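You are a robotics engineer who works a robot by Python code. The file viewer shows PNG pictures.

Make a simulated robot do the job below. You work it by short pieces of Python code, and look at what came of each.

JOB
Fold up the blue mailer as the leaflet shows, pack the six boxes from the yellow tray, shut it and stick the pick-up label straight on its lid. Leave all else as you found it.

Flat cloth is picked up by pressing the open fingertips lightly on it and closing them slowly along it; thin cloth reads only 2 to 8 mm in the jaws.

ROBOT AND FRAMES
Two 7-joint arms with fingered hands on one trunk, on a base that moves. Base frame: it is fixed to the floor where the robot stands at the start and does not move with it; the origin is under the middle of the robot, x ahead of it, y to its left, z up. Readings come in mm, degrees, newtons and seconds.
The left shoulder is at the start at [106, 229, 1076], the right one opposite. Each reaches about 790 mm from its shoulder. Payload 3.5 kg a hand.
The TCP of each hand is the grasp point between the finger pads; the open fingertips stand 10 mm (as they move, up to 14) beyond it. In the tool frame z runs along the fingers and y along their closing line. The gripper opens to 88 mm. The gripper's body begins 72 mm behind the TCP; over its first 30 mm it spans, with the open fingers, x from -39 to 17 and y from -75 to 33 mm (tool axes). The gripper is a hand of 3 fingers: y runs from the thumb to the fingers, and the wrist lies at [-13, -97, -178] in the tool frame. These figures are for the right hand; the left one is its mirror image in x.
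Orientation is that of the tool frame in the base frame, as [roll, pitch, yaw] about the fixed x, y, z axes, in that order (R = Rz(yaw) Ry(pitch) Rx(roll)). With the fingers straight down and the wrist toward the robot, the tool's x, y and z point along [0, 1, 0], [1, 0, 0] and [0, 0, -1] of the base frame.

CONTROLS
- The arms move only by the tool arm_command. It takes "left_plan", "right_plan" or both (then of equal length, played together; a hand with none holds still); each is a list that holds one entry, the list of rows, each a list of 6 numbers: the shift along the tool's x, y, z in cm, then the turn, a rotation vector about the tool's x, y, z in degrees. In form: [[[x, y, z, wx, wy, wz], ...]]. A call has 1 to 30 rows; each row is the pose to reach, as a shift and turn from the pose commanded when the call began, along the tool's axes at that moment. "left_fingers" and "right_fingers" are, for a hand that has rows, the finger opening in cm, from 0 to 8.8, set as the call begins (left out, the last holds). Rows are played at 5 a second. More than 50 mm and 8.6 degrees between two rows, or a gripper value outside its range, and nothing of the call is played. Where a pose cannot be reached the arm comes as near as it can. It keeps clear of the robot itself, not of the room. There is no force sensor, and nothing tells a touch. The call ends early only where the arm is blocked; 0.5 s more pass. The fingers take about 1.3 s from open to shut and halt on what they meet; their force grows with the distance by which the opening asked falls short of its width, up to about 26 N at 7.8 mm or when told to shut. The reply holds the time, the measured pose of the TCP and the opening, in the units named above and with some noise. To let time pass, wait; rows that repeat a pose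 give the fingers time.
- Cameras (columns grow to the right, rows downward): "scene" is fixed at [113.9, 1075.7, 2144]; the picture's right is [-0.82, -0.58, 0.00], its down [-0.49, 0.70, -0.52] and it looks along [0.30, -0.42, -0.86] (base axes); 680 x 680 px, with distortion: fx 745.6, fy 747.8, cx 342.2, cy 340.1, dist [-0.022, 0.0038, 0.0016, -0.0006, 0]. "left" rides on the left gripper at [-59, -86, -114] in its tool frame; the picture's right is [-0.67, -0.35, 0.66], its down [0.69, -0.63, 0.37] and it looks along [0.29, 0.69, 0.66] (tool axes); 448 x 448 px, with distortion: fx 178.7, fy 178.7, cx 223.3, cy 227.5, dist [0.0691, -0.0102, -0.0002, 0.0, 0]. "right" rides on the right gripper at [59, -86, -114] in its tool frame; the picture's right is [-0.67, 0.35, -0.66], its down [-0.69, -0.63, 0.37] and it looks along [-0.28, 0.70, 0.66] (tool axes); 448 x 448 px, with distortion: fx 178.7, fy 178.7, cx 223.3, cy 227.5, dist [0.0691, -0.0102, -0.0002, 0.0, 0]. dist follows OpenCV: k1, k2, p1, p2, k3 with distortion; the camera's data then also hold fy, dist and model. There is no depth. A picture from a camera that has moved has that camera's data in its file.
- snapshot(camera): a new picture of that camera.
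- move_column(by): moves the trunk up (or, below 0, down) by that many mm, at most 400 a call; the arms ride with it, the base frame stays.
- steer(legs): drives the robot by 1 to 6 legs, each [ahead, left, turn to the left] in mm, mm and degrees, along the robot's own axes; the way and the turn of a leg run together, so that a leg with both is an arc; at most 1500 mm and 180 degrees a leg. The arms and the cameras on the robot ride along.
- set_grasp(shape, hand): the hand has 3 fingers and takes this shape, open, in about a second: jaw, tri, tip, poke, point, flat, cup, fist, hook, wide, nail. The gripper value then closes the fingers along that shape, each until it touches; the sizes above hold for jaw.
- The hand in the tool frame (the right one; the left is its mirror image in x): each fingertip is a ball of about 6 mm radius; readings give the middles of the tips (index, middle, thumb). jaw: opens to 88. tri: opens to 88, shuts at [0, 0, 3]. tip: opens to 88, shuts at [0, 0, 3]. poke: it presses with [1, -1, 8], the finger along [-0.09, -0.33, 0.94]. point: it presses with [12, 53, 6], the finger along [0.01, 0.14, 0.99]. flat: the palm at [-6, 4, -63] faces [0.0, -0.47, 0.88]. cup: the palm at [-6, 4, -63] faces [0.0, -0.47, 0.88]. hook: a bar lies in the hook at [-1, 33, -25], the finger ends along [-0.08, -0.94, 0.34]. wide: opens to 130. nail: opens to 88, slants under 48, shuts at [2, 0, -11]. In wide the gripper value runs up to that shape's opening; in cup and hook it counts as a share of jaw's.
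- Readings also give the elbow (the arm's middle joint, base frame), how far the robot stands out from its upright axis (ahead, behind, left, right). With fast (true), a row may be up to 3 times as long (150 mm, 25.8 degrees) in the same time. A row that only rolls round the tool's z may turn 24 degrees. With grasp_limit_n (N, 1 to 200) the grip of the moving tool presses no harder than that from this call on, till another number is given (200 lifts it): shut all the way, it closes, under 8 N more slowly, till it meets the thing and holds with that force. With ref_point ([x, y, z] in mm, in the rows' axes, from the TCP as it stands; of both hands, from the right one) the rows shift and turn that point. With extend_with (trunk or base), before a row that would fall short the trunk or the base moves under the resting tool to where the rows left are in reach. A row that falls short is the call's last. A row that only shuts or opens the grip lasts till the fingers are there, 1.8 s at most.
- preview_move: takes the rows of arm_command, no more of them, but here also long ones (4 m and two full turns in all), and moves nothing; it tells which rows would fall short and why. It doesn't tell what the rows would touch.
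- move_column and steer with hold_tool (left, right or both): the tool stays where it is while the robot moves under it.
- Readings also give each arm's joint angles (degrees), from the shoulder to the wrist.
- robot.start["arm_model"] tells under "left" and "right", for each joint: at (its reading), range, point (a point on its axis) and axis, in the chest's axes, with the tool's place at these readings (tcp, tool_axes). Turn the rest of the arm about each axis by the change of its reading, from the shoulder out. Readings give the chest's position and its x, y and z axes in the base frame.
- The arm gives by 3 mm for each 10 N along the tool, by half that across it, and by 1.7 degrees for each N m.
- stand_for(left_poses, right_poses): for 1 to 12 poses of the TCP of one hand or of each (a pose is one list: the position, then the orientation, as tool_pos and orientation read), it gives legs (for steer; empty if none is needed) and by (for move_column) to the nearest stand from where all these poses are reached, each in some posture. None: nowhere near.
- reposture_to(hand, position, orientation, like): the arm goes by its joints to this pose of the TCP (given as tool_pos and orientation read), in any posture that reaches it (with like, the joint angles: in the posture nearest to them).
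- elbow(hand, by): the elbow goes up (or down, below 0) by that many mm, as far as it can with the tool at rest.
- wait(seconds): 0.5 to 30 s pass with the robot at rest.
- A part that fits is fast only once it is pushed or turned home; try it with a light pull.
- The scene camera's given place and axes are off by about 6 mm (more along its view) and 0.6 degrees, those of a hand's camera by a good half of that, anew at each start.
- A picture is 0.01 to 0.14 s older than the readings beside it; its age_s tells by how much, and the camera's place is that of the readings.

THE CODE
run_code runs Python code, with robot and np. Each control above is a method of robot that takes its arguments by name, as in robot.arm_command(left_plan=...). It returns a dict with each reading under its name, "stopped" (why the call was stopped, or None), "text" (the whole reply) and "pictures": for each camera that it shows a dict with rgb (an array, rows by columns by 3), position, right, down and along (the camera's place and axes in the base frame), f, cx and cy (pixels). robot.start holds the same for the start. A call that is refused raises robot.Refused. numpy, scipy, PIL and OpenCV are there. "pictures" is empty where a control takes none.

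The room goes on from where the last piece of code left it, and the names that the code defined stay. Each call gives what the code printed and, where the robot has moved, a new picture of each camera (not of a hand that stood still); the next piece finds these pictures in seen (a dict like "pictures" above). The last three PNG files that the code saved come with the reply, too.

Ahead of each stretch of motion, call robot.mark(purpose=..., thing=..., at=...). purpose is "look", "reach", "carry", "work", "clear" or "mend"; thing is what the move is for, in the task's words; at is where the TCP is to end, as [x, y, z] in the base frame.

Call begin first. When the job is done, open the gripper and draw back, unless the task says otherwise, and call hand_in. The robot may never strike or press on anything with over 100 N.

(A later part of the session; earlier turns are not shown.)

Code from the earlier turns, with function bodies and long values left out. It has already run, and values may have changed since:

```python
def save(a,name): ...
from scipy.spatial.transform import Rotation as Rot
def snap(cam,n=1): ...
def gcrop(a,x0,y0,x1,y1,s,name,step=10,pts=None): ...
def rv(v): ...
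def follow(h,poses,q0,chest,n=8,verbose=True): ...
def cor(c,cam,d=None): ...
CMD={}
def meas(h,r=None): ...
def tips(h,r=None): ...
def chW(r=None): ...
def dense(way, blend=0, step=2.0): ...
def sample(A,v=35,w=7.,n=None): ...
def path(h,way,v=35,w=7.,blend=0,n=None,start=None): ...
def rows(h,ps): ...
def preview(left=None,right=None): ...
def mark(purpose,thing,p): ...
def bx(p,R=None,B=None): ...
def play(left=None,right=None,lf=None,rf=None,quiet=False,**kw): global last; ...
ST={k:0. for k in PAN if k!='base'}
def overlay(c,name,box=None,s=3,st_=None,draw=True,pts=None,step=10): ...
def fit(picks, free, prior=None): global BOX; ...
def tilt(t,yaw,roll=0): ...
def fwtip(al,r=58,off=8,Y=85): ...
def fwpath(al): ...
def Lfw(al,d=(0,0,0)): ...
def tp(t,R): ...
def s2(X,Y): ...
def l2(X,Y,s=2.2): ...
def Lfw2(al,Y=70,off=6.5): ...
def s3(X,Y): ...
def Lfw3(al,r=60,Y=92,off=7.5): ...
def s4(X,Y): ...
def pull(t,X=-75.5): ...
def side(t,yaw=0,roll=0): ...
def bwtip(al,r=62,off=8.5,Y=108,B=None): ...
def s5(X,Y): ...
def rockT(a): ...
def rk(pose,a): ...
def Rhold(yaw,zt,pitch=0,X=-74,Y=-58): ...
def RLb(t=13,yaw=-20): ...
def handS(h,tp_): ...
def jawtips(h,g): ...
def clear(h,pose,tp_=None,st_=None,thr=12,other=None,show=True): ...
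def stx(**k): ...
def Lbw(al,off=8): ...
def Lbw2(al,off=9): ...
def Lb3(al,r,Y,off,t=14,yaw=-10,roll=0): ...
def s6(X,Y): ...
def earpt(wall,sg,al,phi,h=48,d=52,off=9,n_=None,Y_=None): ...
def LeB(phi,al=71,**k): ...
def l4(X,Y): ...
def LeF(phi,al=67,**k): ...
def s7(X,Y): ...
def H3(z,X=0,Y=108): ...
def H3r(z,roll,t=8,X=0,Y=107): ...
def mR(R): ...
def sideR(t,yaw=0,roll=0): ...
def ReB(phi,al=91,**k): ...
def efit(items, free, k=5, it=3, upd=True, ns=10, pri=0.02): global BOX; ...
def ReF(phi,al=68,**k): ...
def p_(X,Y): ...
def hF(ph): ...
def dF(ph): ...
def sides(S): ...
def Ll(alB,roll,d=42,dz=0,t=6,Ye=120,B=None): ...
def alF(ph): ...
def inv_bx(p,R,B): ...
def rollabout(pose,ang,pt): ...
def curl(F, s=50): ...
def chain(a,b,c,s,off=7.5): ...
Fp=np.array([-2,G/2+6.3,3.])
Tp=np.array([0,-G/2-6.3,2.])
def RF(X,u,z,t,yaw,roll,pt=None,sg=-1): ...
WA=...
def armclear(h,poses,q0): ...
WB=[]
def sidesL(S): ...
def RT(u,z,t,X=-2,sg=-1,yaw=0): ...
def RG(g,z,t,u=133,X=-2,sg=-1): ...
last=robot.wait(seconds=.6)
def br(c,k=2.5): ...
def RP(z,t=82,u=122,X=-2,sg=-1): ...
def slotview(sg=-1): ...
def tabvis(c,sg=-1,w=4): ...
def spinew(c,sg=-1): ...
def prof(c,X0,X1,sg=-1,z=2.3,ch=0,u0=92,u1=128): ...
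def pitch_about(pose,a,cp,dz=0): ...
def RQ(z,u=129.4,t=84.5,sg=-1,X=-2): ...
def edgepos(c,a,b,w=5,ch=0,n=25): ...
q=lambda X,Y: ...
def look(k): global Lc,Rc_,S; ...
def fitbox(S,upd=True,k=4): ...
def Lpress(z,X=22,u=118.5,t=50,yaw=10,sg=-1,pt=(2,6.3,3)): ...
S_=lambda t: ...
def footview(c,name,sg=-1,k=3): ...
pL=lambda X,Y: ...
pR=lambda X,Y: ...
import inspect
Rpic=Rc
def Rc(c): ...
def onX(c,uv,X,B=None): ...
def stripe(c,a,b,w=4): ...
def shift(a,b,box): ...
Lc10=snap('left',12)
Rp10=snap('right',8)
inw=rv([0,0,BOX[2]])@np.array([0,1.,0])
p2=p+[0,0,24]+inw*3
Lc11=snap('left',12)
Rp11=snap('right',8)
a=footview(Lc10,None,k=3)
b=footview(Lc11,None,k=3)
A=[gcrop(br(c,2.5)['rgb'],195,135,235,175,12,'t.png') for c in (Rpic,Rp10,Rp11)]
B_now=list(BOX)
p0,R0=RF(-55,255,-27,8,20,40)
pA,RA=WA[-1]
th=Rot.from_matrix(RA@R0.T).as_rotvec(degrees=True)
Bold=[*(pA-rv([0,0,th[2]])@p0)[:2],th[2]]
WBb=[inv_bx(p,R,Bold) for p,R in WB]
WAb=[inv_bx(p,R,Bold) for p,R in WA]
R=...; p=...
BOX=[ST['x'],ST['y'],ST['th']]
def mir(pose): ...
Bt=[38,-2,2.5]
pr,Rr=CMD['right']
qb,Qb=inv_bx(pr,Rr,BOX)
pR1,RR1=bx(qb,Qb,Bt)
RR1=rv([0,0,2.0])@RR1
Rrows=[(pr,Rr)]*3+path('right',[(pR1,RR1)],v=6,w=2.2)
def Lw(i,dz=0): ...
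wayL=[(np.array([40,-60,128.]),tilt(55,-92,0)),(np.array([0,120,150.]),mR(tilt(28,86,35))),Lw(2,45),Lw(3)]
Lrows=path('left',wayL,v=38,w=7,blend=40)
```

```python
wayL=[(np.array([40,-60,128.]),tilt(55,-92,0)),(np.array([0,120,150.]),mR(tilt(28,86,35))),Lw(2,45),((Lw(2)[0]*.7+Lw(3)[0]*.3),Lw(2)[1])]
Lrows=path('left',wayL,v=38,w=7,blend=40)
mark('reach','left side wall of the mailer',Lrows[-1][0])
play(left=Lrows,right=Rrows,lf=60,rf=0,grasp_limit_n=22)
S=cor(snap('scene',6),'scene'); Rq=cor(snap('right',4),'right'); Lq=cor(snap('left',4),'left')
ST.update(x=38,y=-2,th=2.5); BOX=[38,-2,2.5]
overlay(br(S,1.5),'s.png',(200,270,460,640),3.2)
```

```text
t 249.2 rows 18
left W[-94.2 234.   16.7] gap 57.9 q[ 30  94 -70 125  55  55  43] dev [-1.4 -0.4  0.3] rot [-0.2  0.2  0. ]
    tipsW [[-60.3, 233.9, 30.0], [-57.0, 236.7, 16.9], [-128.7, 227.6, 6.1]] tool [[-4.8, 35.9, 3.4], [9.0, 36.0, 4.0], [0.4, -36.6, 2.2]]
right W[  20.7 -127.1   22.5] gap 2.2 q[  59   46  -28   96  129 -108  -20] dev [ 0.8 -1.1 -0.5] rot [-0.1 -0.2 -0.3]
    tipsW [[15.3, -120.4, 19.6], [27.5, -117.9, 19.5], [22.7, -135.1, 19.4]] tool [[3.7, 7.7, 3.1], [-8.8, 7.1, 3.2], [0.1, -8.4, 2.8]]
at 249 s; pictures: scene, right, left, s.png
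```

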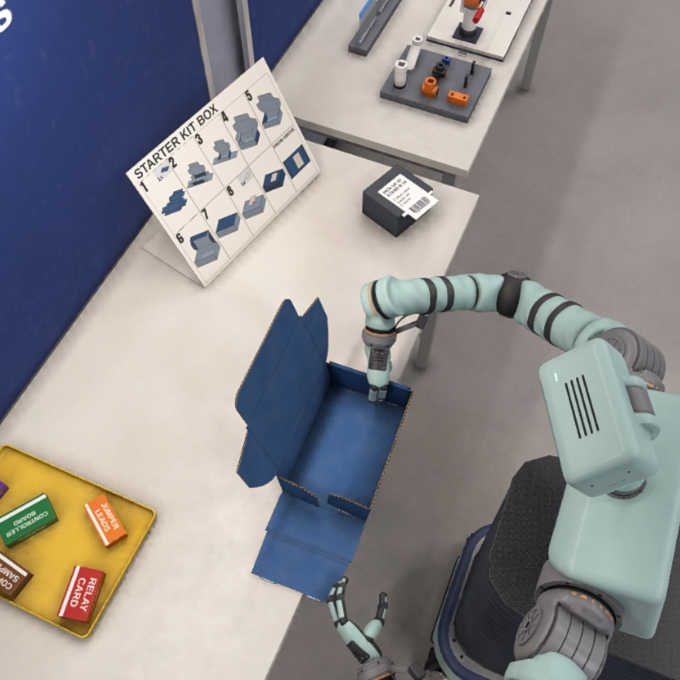

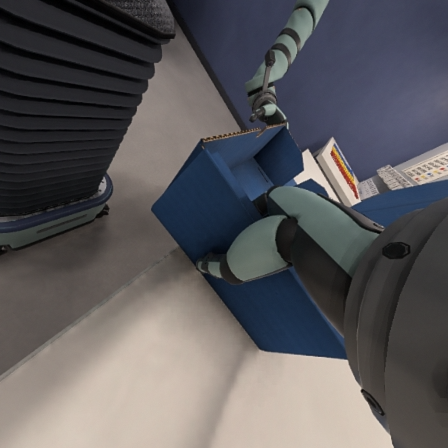

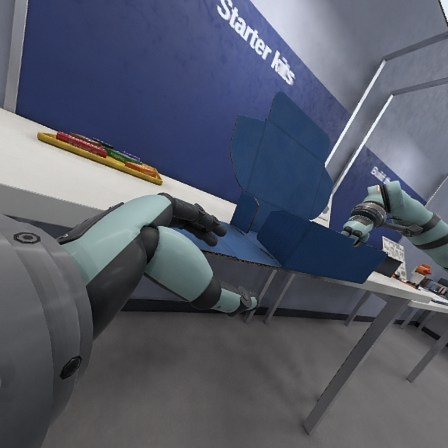

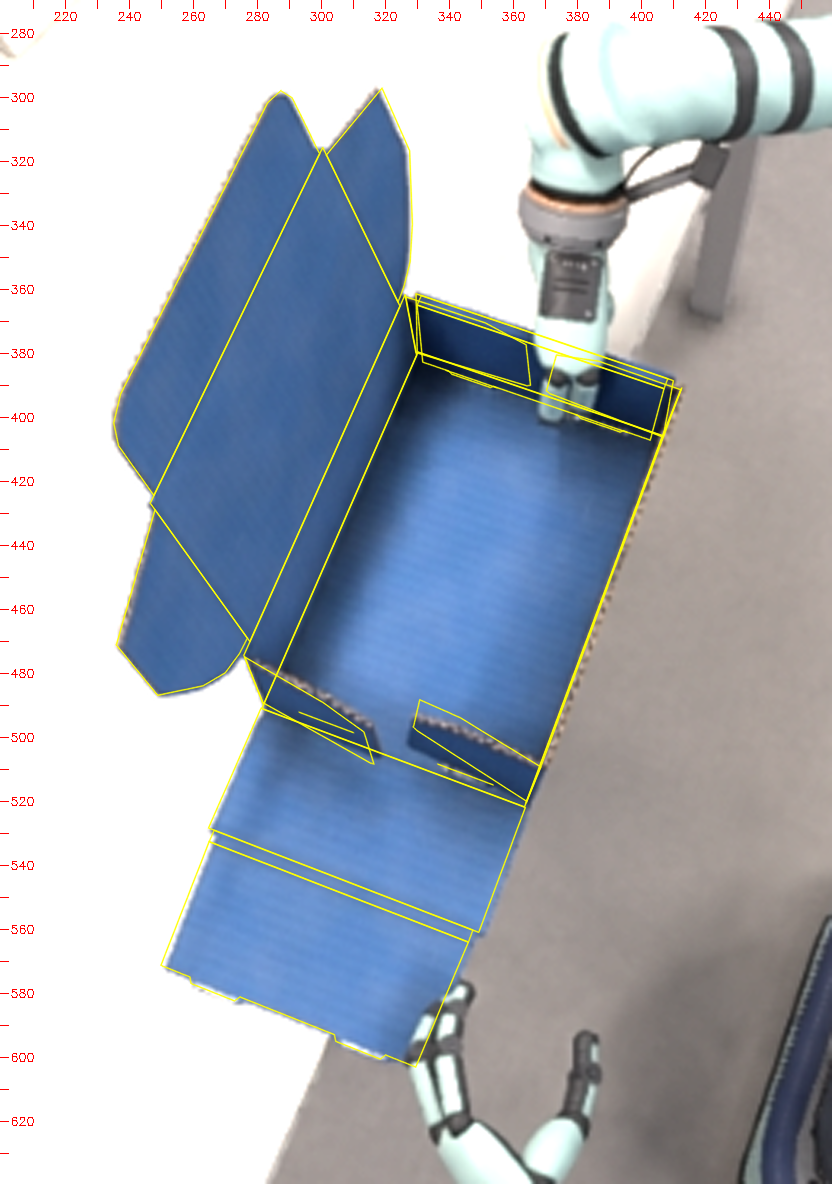

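```python
items=sidesL(S)+[(S,'oL',(-82,135),(-82,195),0),(S,'tuck',(385,-85),(385,85),0),(S,'dR',(286,-180),(230,-180),0),(S,'dL',(286,180),(309,118),0),(S,'dR',(286,-180),(309,-118),0),(S,'oR',(-75,-200.5),(-45,-200.5),-1.5),(S,'oR',(75,-200.5),(25,-200.5),-1.5),(S,'front',(-156.5,-110),(-156.5,-20),-1)]
efit(items,['x','y','th','front','lid'],k=4)
fit([(S,'eFL',(-138,199.5),(329,493)),(S,'eFL',(-87,199.5),(327,502)),(S,'eBL',(138,199.5),(315.5,497)),(S,'eBL',(87,199.5),(319,505.5))],['eFL','eBL'])
overlay(br(S,1.5),'s.png',(260,450,400,560),7)
overlay(br(Lq,2),'l.png',(200,150,400,320),5)
# right hand: from the pinch to a pin on the floor
pr,Rr=CMD['right']
def Rpin(z,X=-5,Y=-25,t=72):
    R=tilt(t,90-6,0); return bx(np.array([X,Y,z])-R@np.array([-2,0,2.]),R)
wayR=[(pr+[0,0,74],Rr),Rpin(102,-15,-85,80),Rpin(60,-8,-35),Rpin(9)]
Rrows=path('right',wayR,v=30,w=6,blend=24)
preview(right=Rrows)
for i,ps in enumerate(Rrows):
    print(i,ps[0].round(),end=''); clear('right',ps,20,thr=10)
```

```text
{'x': np.float64(37.2), 'y': np.float64(-1.5), 'th': np.float64(3.2), 'front': np.float64(87.5), 'lid': np.float64(-10.3)} res [-0.  -0.3  0.3 -0.   0.2 -0.1 -0.4  0.   0.4 -0.2  0.  -0. ]
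{'eFL': 94.6, 'eBL': 84.0} res [[-1.1, -0.1], [0.1, -0.2], [0.3, -0.7], [-0.2, 0.8]]
every row is in reach
0 [  20. -126.   37.]    idxT-iR 2, idx-iR 5, midT-iR 5, thbT-oR 7, idxT-eFR 7, mid-iR 7, thb-oR 9, thbT-eFR 9, idxT-oR 9, idx-eFR 9, midT-eFR 10
1 [  20. -126.   63.]    idxT-iR 2, idx-iR 5, midT-iR 5, thbT-oR 7, idxT-eFR 7, mid-iR 7, thb-oR 9, thbT-eFR 9, idxT-oR 9, idx-eFR 9, midT-eFR 10
2 [  20. -125.   91.]    idxT-sR 9, idxT-iR 10
3 [  22. -114.   99.]    
4 [  23. -102.  101.]    
5 [ 25. -89. 102.]    
6 [ 27. -67.  87.]    
7 [ 28. -46.  68.]    
8 [ 30. -34.  43.]    
9 [ 31. -29.  21.]    thbT-base 5, thb-base 8, thbT-table 8
10 [ 32. -27.  11.]    thbT-base -5, thb-base -2, thbT-table -2, thb-table 0, flange-sR 2, flange-oR 3, idxT-base 5, midT-base 5, cam-oR 6, flange-iR 6, cam-sR 6, idxT-table 7, midT-table 7, idx-base 9, mid-base 9, cam-front 9
at 249 s; pictures: scene, s.png, l.png
```

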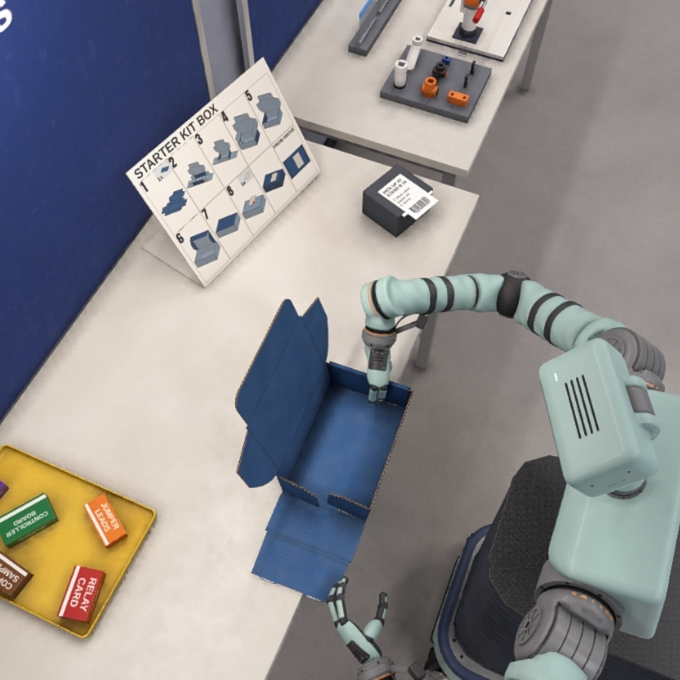

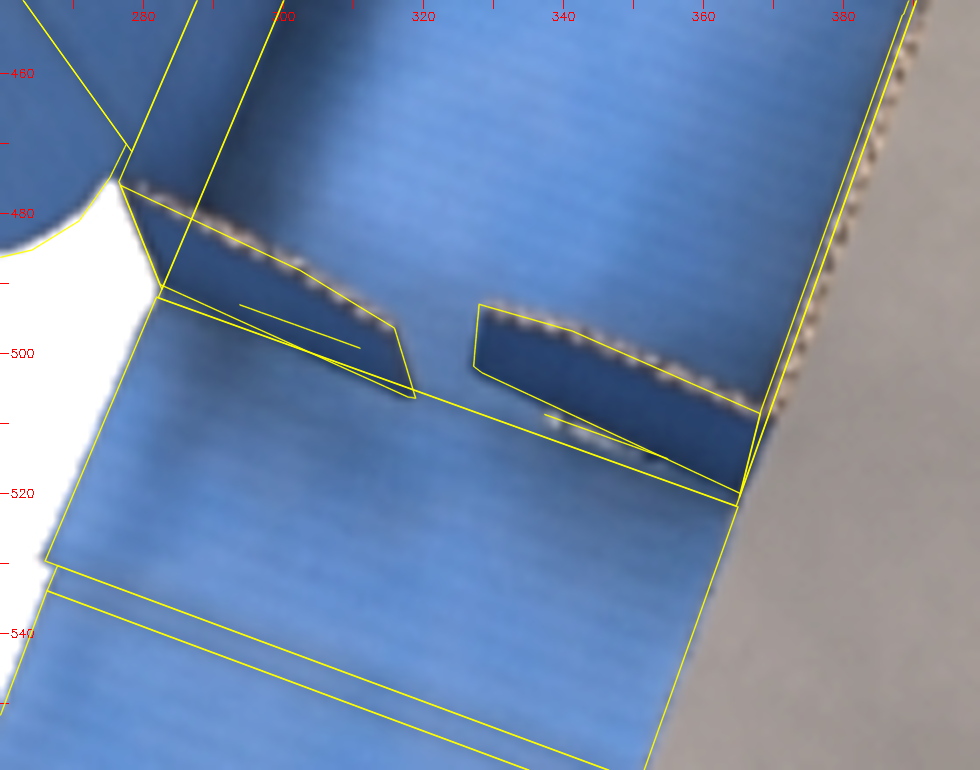

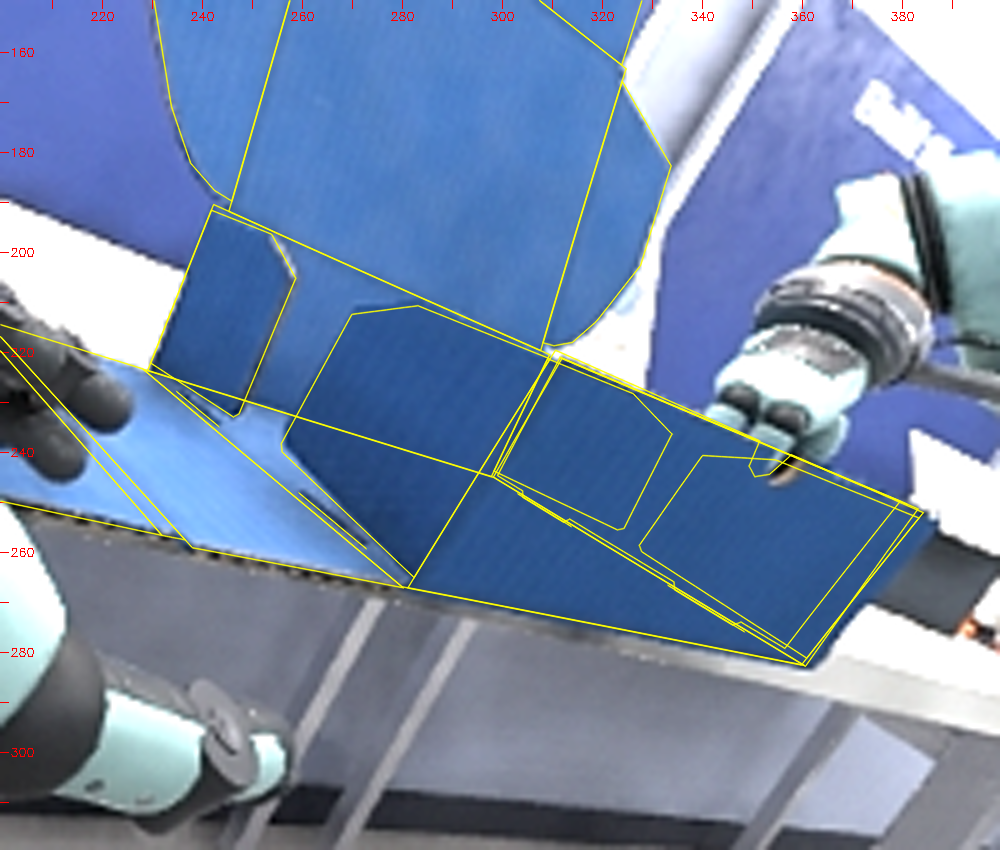

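```python
ST['front']=86
def Lw(i,dz=0): p,R=mir(WAb[i]); return bx(p+[0,0,dz],R)
def Lb(i,dz=0): p,R=mir(WBb[i]); return bx(p+[0,0,dz],R)
pr,Rr=CMD['right']; outw=rv([0,0,BOX[2]])@np.array([0,1.,0])
wayR=[(pr+[0,0,78]+outw*1.5,Rr),Rpin(102,-12,-85,87),Rpin(60,0,-30,87),Rpin(7,0,-25,87)]
Rrows=[(pr,Rr)]+path('right',wayR,v=30,w=6,blend=24)
Rrows=Rrows[:-1]+[((Rrows[-2][0]*.35+Rrows[-1][0]*.65),Rrows[-1][1]),Rrows[-1]]
Lrows=path('left',[Lw(3),Lw(4),Lw(5)],v=14,w=4,blend=14,n=len(Rrows))
preview(left=Lrows,right=Rrows)
for i,(a,b) in enumerate(zip(Lrows,Rrows)):
    print(i,a[0].round(),b[0].round(),'L:',clear('left',a,60,thr=10,show=False),'| R:',clear('right',b,24,thr=5,show=False))
print(armclear('left',[Lw(3),Lw(4),Lw(5)]+[Lb(i) for i in range(8)],np.array(last['left_joint angles'])))
o=follow('left',[('c',*CMD['left'])]+[(str(i),*Lw(i)) for i in(3,4,5)]+[('b%d'%i,*Lb(i)) for i in range(8)]+[('t',*RT(*a,sg=1)) for a in[(160,53,33),(138,53,35),(133,53,46),(133,53,62),(133,51,78)]]+[('g',*RG(34,42,85,sg=1)),('q',*RQ(22,122,88,1))],np.array(last['left_joint angles']),chW())
```

```text
every row is in reach
0 [-95. 236.  13.] [  20. -126.   23.] L: midT-iL 7, mid-iL 7 | R: idxT-iR 4
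1 [-98. 240.   6.] [  20. -126.   37.] L: midT-iL 5, mid-iL 5 | R: idxT-iR 5
2 [-102.  244.   -1.] [  20. -125.   63.] L: mid-iL 5, midT-iL 6 | R: idxT-iR 5
3 [-106.  248.   -8.] [  20. -124.   91.] L: mid-iL 8, midT-iL 10 | R: 
4 [-110.  252.  -15.] [  22. -113.  102.] L:  | R: 
5 [-112.  256.  -23.] [  25. -101.  103.] L:  | R: 
6 [-107.  256.  -33.] [ 28. -85. 101.] L:  | R: 
7 [-101.  255.  -43.] [ 32. -62.  85.] L:  | R: 
8 [-94. 254. -52.] [ 36. -39.  67.] L:  | R: 
9 [-83. 252. -54.] [ 37. -30.  42.] L:  | R: 
10 [-71. 249. -54.] [ 37. -27.  19.] L: idx-iL 7 | R: 
11 [-62. 247. -53.] [ 37. -27.  12.] L: idx-iL 5 | R: thbT-base 1, idxT-base 2, midT-base 2, thbT-table 4, thb-base 4, idxT-table 4, midT-table 4
12 [-58. 246. -53.] [ 37. -26.   9.] L: idx-iL 4 | R: thbT-base -2, idxT-base -2, midT-base -2, thbT-table 0, thb-base 1, idxT-table 1, midT-table 1, idx-base 2, mid-base 2, thb-table 3, idx-table 5, mid-table 5
[202, 192, 156, 147, 134, 125, 115, 109, 108, 105, 104]
  c        [  6.  87. -41. 124.  50.  43.  53.] err 0.0 0.0 [-377.  544.  201.]
  3        [  0.  76. -40. 112.  31.  60.  39.] err 0.0 0.0 [-407.  532.  146.]
  4        [  4.  64. -40. 100.  20.  67.  36.] err 0.0 0.0 [-404.  507.   90.]
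  5        [  9.  59. -37.  95.  14.  65.  38.] err 0.0 0.0 [-387.  492.   66.]
  b0       [  8.  60. -34.  98.  15.  63.  38.] err 0.0 0.0 [-391.  497.   74.]
  b1       [  7.  64. -31. 103.  15.  61.  36.] err 0.0 0.0 [-390.  507.   90.]
  b2       [  7.  67. -29. 107.  16.  57.  35.] err 0.0 0.0 [-386.  517.  108.]
  b3       [ 10.  73. -28. 111.  14.  53.  36.] err 0.0 0.0 [-370.  527.  133.]
  b4       [ 18.  77. -30. 113.  10.  50.  40.] err 0.0 0.0 [-343.  532.  158.]
  b5       [ 30.  79. -36. 111.   1.  49.  48.] err 0.0 0.0 [-309.  528.  175.]
  b6       [ 44.  75. -44. 104. -12.  54.  55.] err 0.0 0.0 [-266.  512.  174.]
  b7       [ 51.  71. -48.  95. -21.  62.  58.] err 0.0 0.0 [-237.  496.  167.]
  t        [ 54.  66. -49.  93. -22.  63.  58.] err 0.0 0.0 [-218.  480.  155.]
  t        [ 57.  64. -51.  94. -23.  57.  62.] err 0.0 0.0 [-208.  473.  156.]
  t        [ 66.  68. -58.  98. -28.  50.  74.] err 0.0 0.0 [-194.  473.  190.]
  t        [ 81.  70. -72. 101. -41.  44.  92.] err 0.0 0.0 [-172.  462.  242.]
  t        [ 96.  67. -85. 102. -58.  45. 113.] err 0.0 0.0 [-150.  438.  283.]
  g        [ 97.  66. -86. 102. -68.  49. 119.] err 0.0 0.0 [-146.  432.  286.]
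  q        [ 94.  66. -85. 102. -73.  51. 120.] err 0.0 0.0 [-146.  434.  272.]
at 249 s; pictures: scene
```

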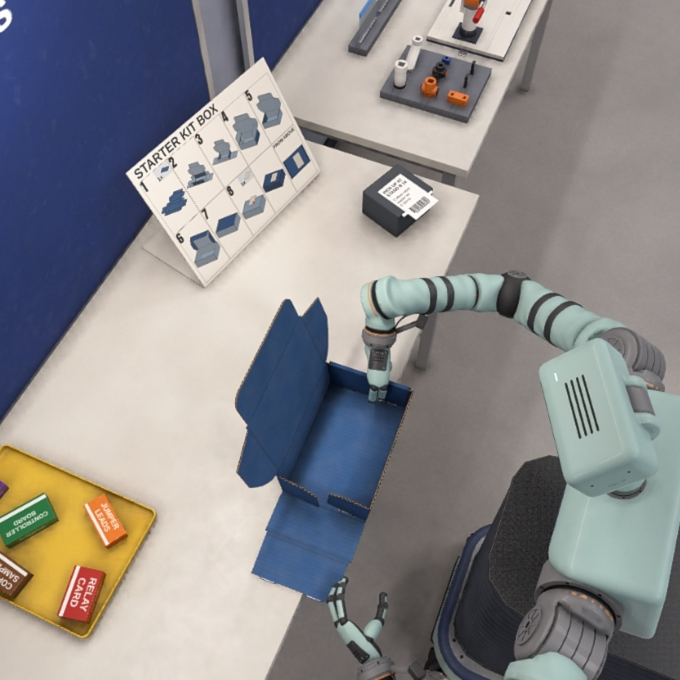

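```python
p3,R3=Lw(3); pl,Rl=CMD['left']
Lrows=path('left',[(pl+[-12,6,-10],Rl),(p3+[-4,0,0],R3),Lw(4),Lw(5)],v=14,w=4,blend=14,n=len(Rrows))
mark('reach','left side wall of the mailer',Lrows[-1][0])
play(left=Lrows,right=Rrows,rf=24)
S=cor(snap('scene',4),'scene'); Lq=cor(snap('left',3),'left')
overlay(br(S,1.5),'s.png',(200,270,460,640),3.0)
```

```text
t 252.2 rows 13
left W[-60.2 246.1 -50.9] gap 58.8 q[ 26  69 -66  96  31  80  18] dev [-2.6 -0.2  1.9] rot [-0.3  0.  -0.2]
    tipsW [[-39.4, 246.8, -21.1], [-29.3, 251.7, -31.3], [-83.3, 238.5, -78.7]] tool [[-4.8, 35.9, 3.4], [10.3, 35.4, 4.2], [-0.6, -36.8, 1.7]]
right W[ 39.1 -28.1  14.4] gap 24.4 q[ 63  35 -34  96 106 -94  -4] dev [ 2.5 -1.7  5.4] rot [-0.6 -0.5  0.2]
    tipsW [[34.1, -9.7, 12.5], [49.9, -10.6, 11.6], [39.1, -46.7, 10.4]] tool [[5.8, 18.1, 2.6], [-10.0, 17.9, 3.6], [-0.8, -18.7, 3.2]]
at 252 s; pictures: scene, right, left, s.png
```

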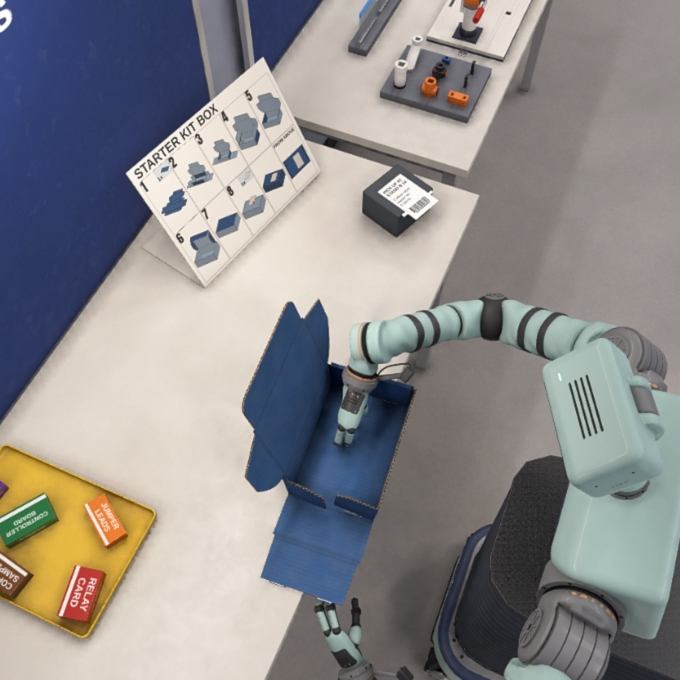

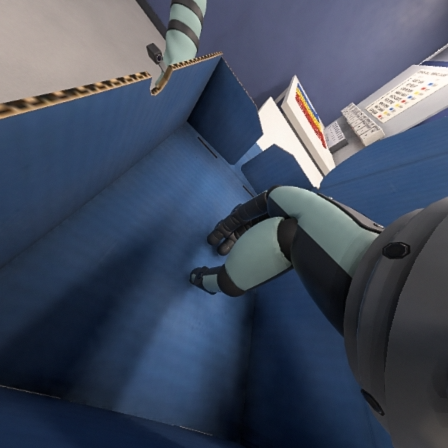

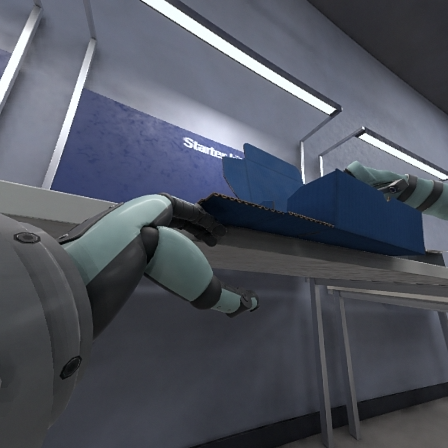

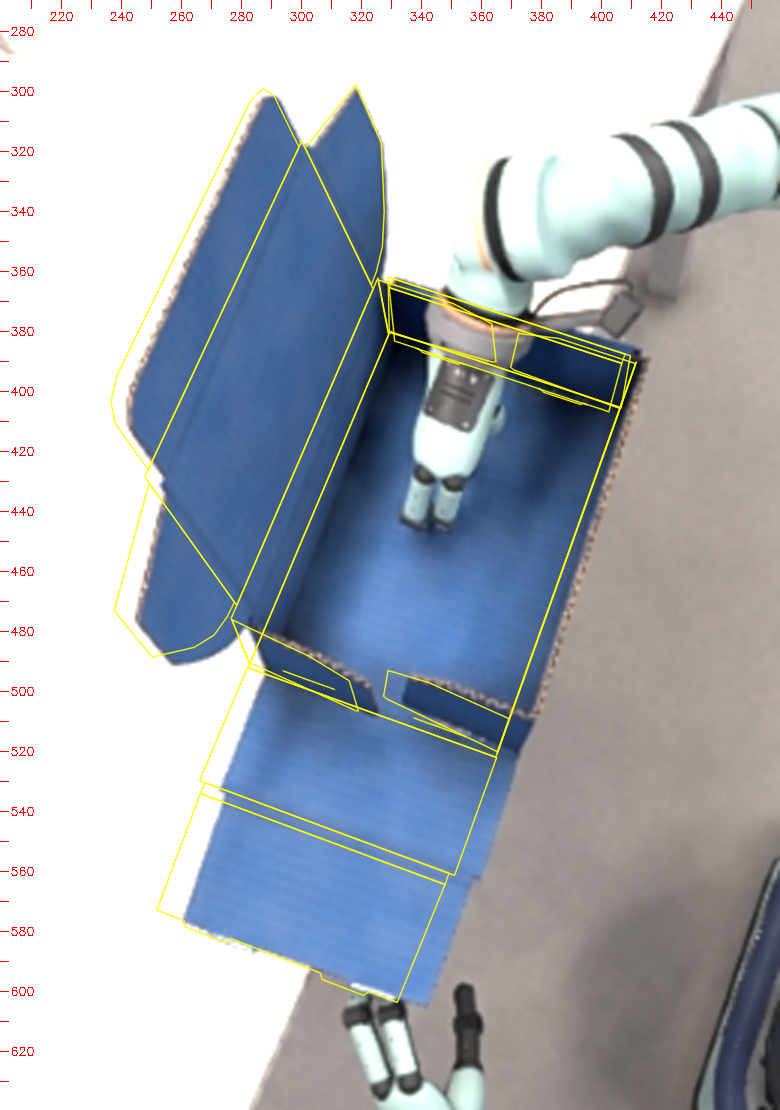

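```python
ST.update(x=29.5,y=-2,th=5.7); BOX=[29.5,-2,5.7]
items=sidesL(S)+[(S,'oL',(-82,135),(-82,195),0),(S,'iL',(-78.5,215),(-76,275),0),(S,'tuck',(385,-85),(385,85),0),(S,'dR',(286,-180),(230,-180),0),(S,'dL',(286,180),(309,118),0),(S,'dR',(286,-180),(309,-118),0),(S,'oR',(78,-200.5),(50,-200.5),-1.5),(S,'front',(-156.5,-110),(-156.5,-20),-1)]
efit(items,['x','y','th','front','lid'],k=4)
overlay(br(S,1.5),'s.png',(200,270,460,640),3.0)
Rq=cor(snap('right',6),'right'); overlay(br(Rq,2),'r.png',None,2.4)
print([inv_bx(t,np.eye(3),BOX)[0].round(1) for t in tips('left')])
Lrows=path('left',[Lb(i) for i in range(8)],v=20,w=5,blend=10)
for i,a in enumerate(Lrows): print(i,a[0].round(),'L:',clear('left',a,60,stx(oL=0),thr=10,show=False))
preview(left=Lrows)
```

```text
{'x': np.float64(29.1), 'y': np.float64(-3.2), 'th': np.float64(5.3), 'front': np.float64(87.4), 'lid': np.float64(-9.7)} res [ 0.  -0.   0.3  0.   0.3 -0.4 -0.1 -0.5 -0.3  0.3  0.  -0. ]
[array([-45.3, 255.3, -21.1]), array([-34.8, 259.2, -31.3]), array([-89.8, 251. , -78.7])]
0 [-64. 244. -45.] L: idx-iL -3, mid-iL 8, idxT-iL 8
1 [-73. 242. -31.] L: mid-iL -7, idx-iL -6, idxT-iL -6, midT-iL 2
2 [-72. 242. -11.] L: midT-iL 4, mid-iL 6
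3 [-70. 239.   8.] L: 
4 [-68. 234.  26.] L: 
5 [-66. 228.  40.] L: thbT-iL 7, thb-iL 9
6 [-63. 221.  53.] L: 
7 [-59. 213.  63.] L: 
8 [-54. 204.  72.] L: 
9 [-47. 197.  78.] L: 
10 [-40. 189.  83.] L: 
11 [-28. 179.  85.] L: 
12 [-15. 169.  86.] L: 
13 [ -2. 164.  83.] L: 
14 [  4. 162.  81.] L: 
every row is in reach
at 252 s; pictures: scene, s.png, r.png
```

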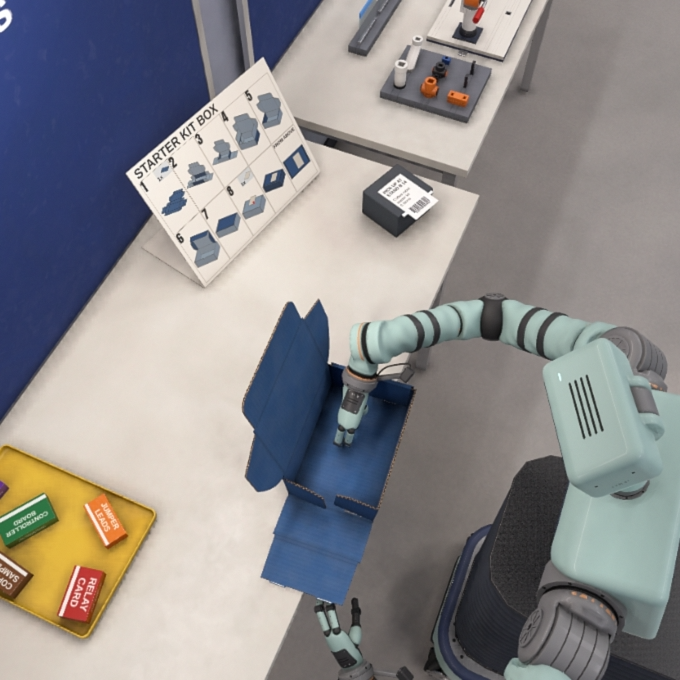

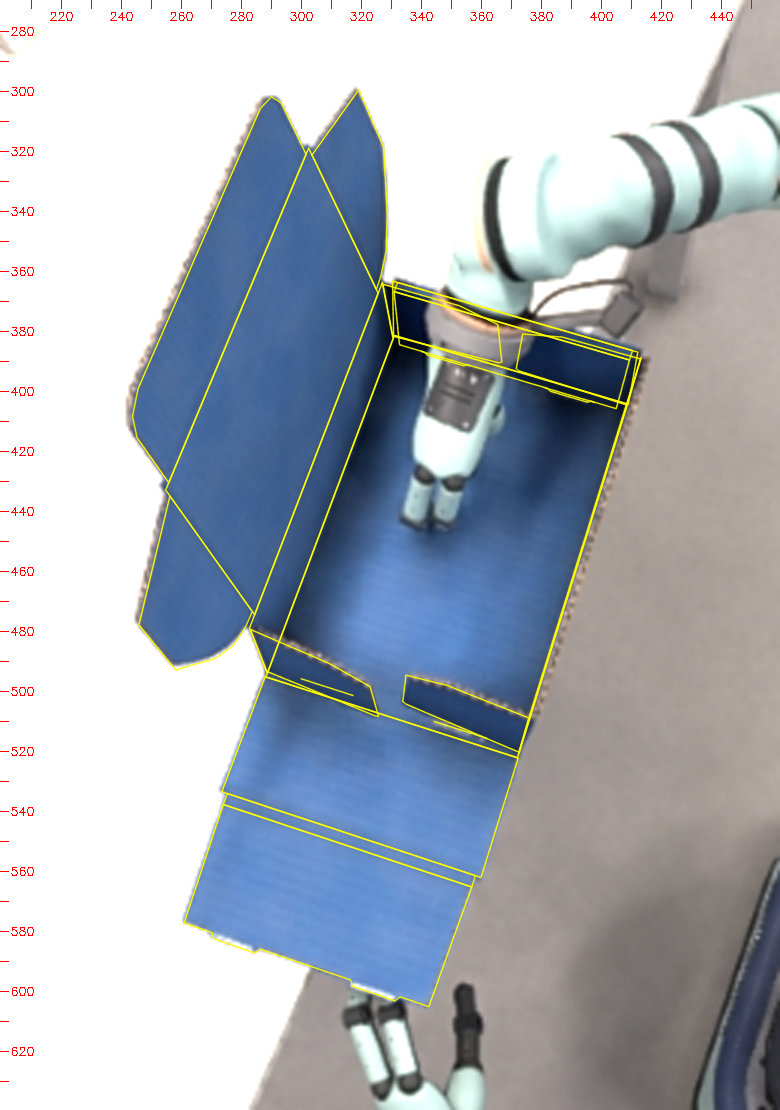

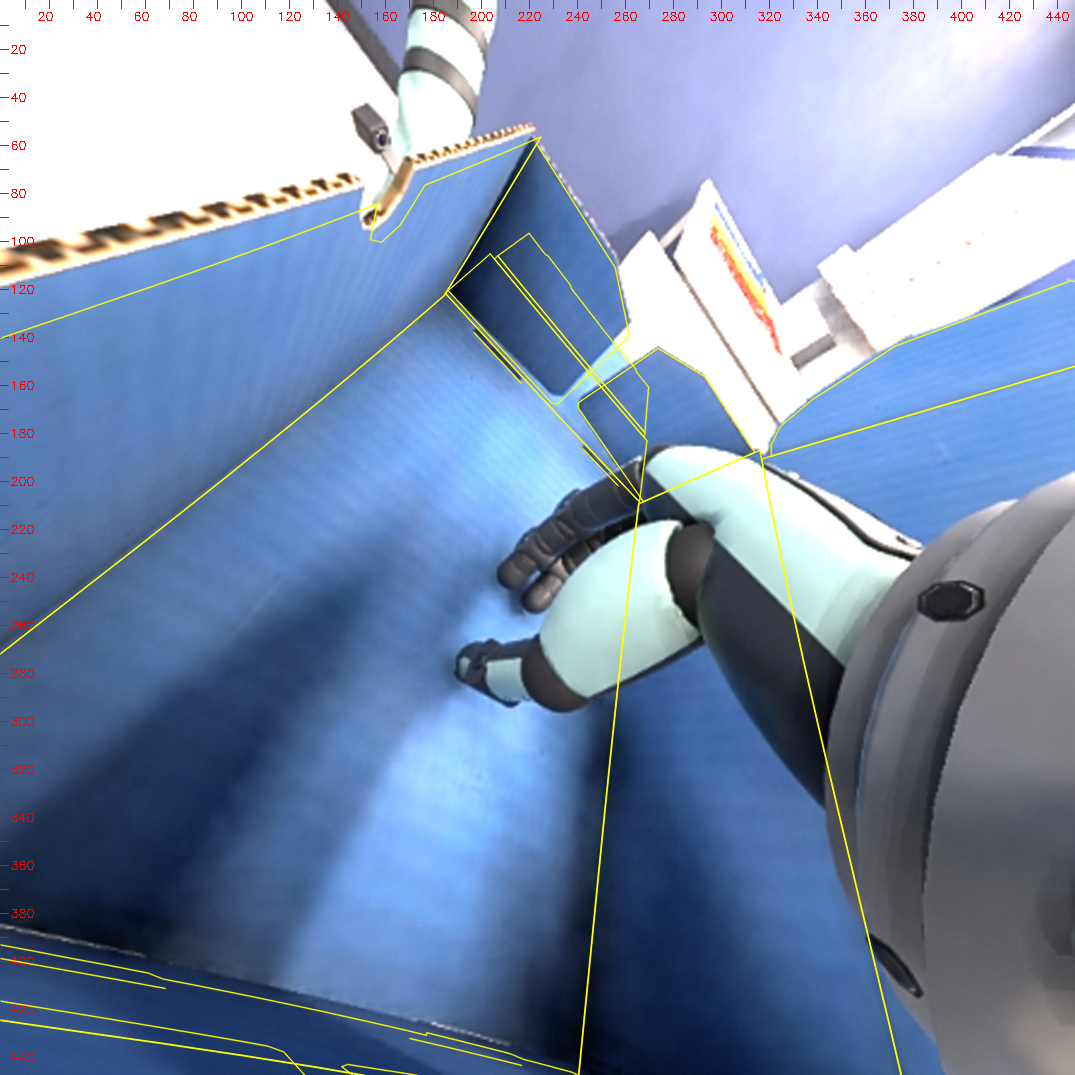

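```python
mark('work','left side wall of the mailer',Lrows[-1][0])
play(left=Lrows)
S=cor(snap('scene',4),'scene'); Rq=cor(snap('right',4),'right'); Lq=cor(snap('left',4),'left')
ST.update(oL=80,sL=0,iL=0)
overlay(br(S,1.5),'s.png',(200,330,440,620),3.6)
overlay(br(Rq,2),'r.png',(120,0,400,280),3.6)
```

```text
t 256.4 rows 15
left W[  4.6 163.3  82.6] gap 57.9 q[ 62  79 -67 102  -1  58  43] dev [0.4 0.8 1.4] rot [-0.2  0.3  0.2]
    tipsW [[3.0, 139.6, 110.1], [18.0, 141.2, 109.2], [1.2, 182.6, 51.4]] tool [[-4.8, 35.9, 3.4], [10.3, 35.4, 4.2], [-0.6, -36.8, 1.7]]
at 256 s; pictures: scene, left, s.png, r.png
```

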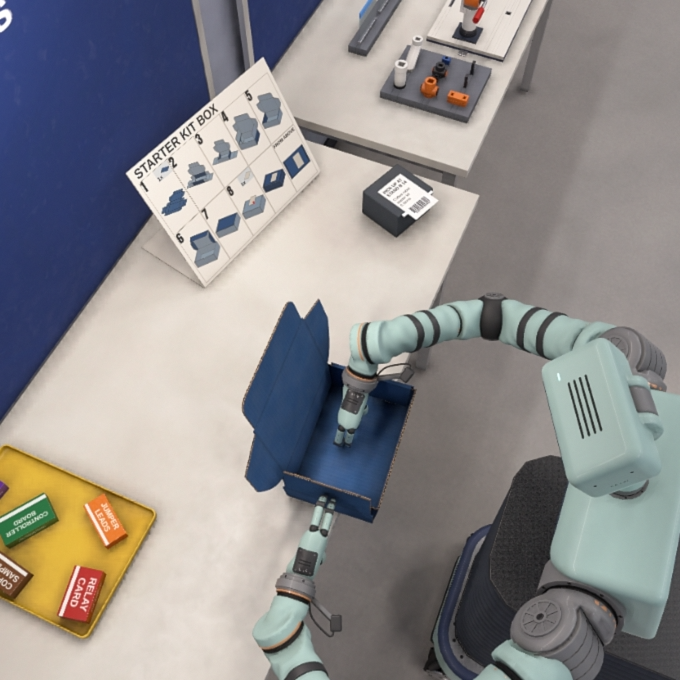

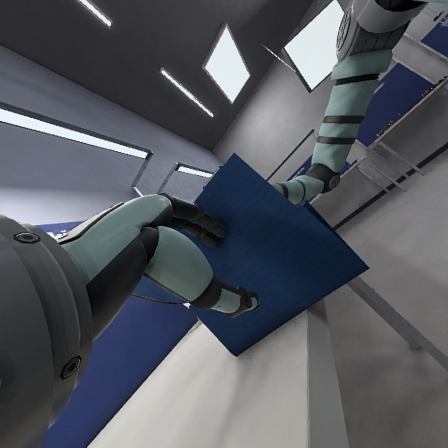

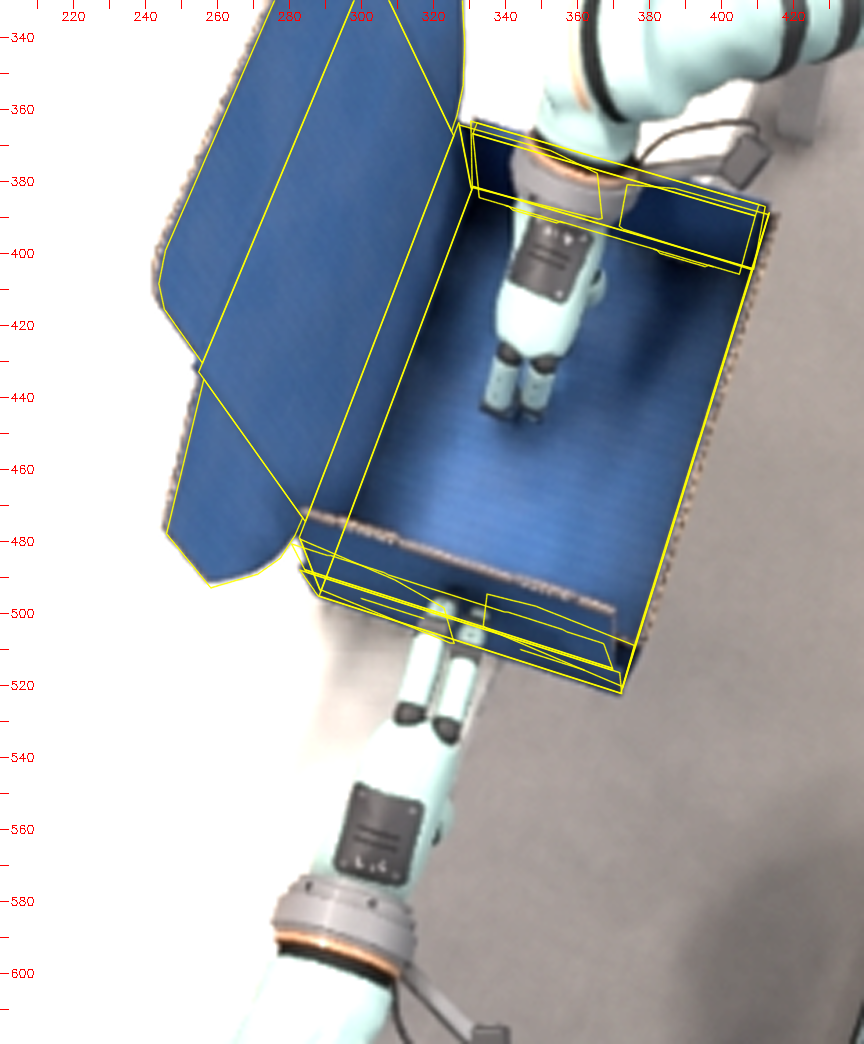

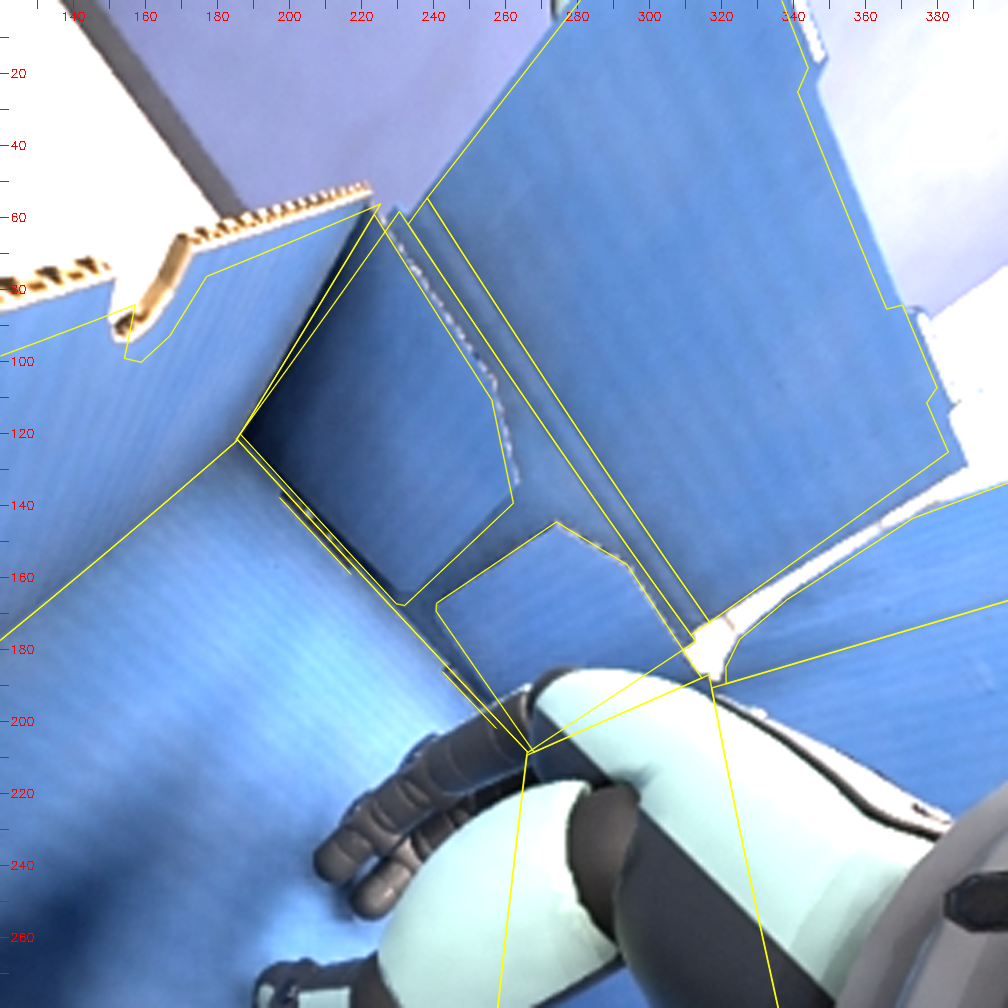

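```python
way=[RT(*a,sg=1) for a in[(160,53,33),(138,53,35),(133,53,46),(133,53,62),(133,51,78)]]
Lrows=path('left',way,v=12,w=4,blend=8)
preview(left=Lrows)
for a in Lrows[::4]+Lrows[-1:]: print(a[0].round(),'L:',clear('left',a,60,stx(oL=90,sL=90,iL=90),thr=8,show=False,other=('right',CMD['right'])))
mark('work','left side wall of the mailer',Lrows[-1][0])
play(left=Lrows)
S=cor(snap('scene',4),'scene'); Rq=cor(snap('right',4),'right'); Lq=cor(snap('left',4),'left')
ST.update(oL=89,sL=70,iL=65)
overlay(br(S,1.5),'s.png',(200,330,440,620),3.6)
overlay(br(Rq,2),'r.png',(120,0,400,280),3.6)
```

```text
every row is in reach
[  6. 157.  82.] L: 
[ 16. 113.  83.] L: thbT-oL 5, thbT-eBL 6
[ 17. 102.  76.] L: thbT-oL 1, thb-oL 4, thbT-eBL 5, thb-eBL 6, thbT-iL 8
[18. 96. 67.] L: thbT-oL 1, thb-oL 3, thbT-eBL 5, thb-eBL 6, thbT-iL 8
[18. 94. 61.] L: thbT-oL 1, thb-oL 2, thbT-eBL 5, thb-eBL 6, thbT-iL 7
t 260.1 rows 16
left W[18.2 94.1 64.7] gap 57.7 q[ 116   67 -112  107  -29   30   99] dev [0.  0.  4.1] rot [-0.2 -0.1  0.2]
    tipsW [[16.8, 58.0, 68.9], [30.0, 59.0, 69.4], [14.2, 129.5, 55.2]] tool [[-4.8, 35.9, 3.4], [8.4, 36.3, 3.0], [-0.6, -36.8, 1.7]]
at 260 s; pictures: scene, left, s.png, r.png
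```

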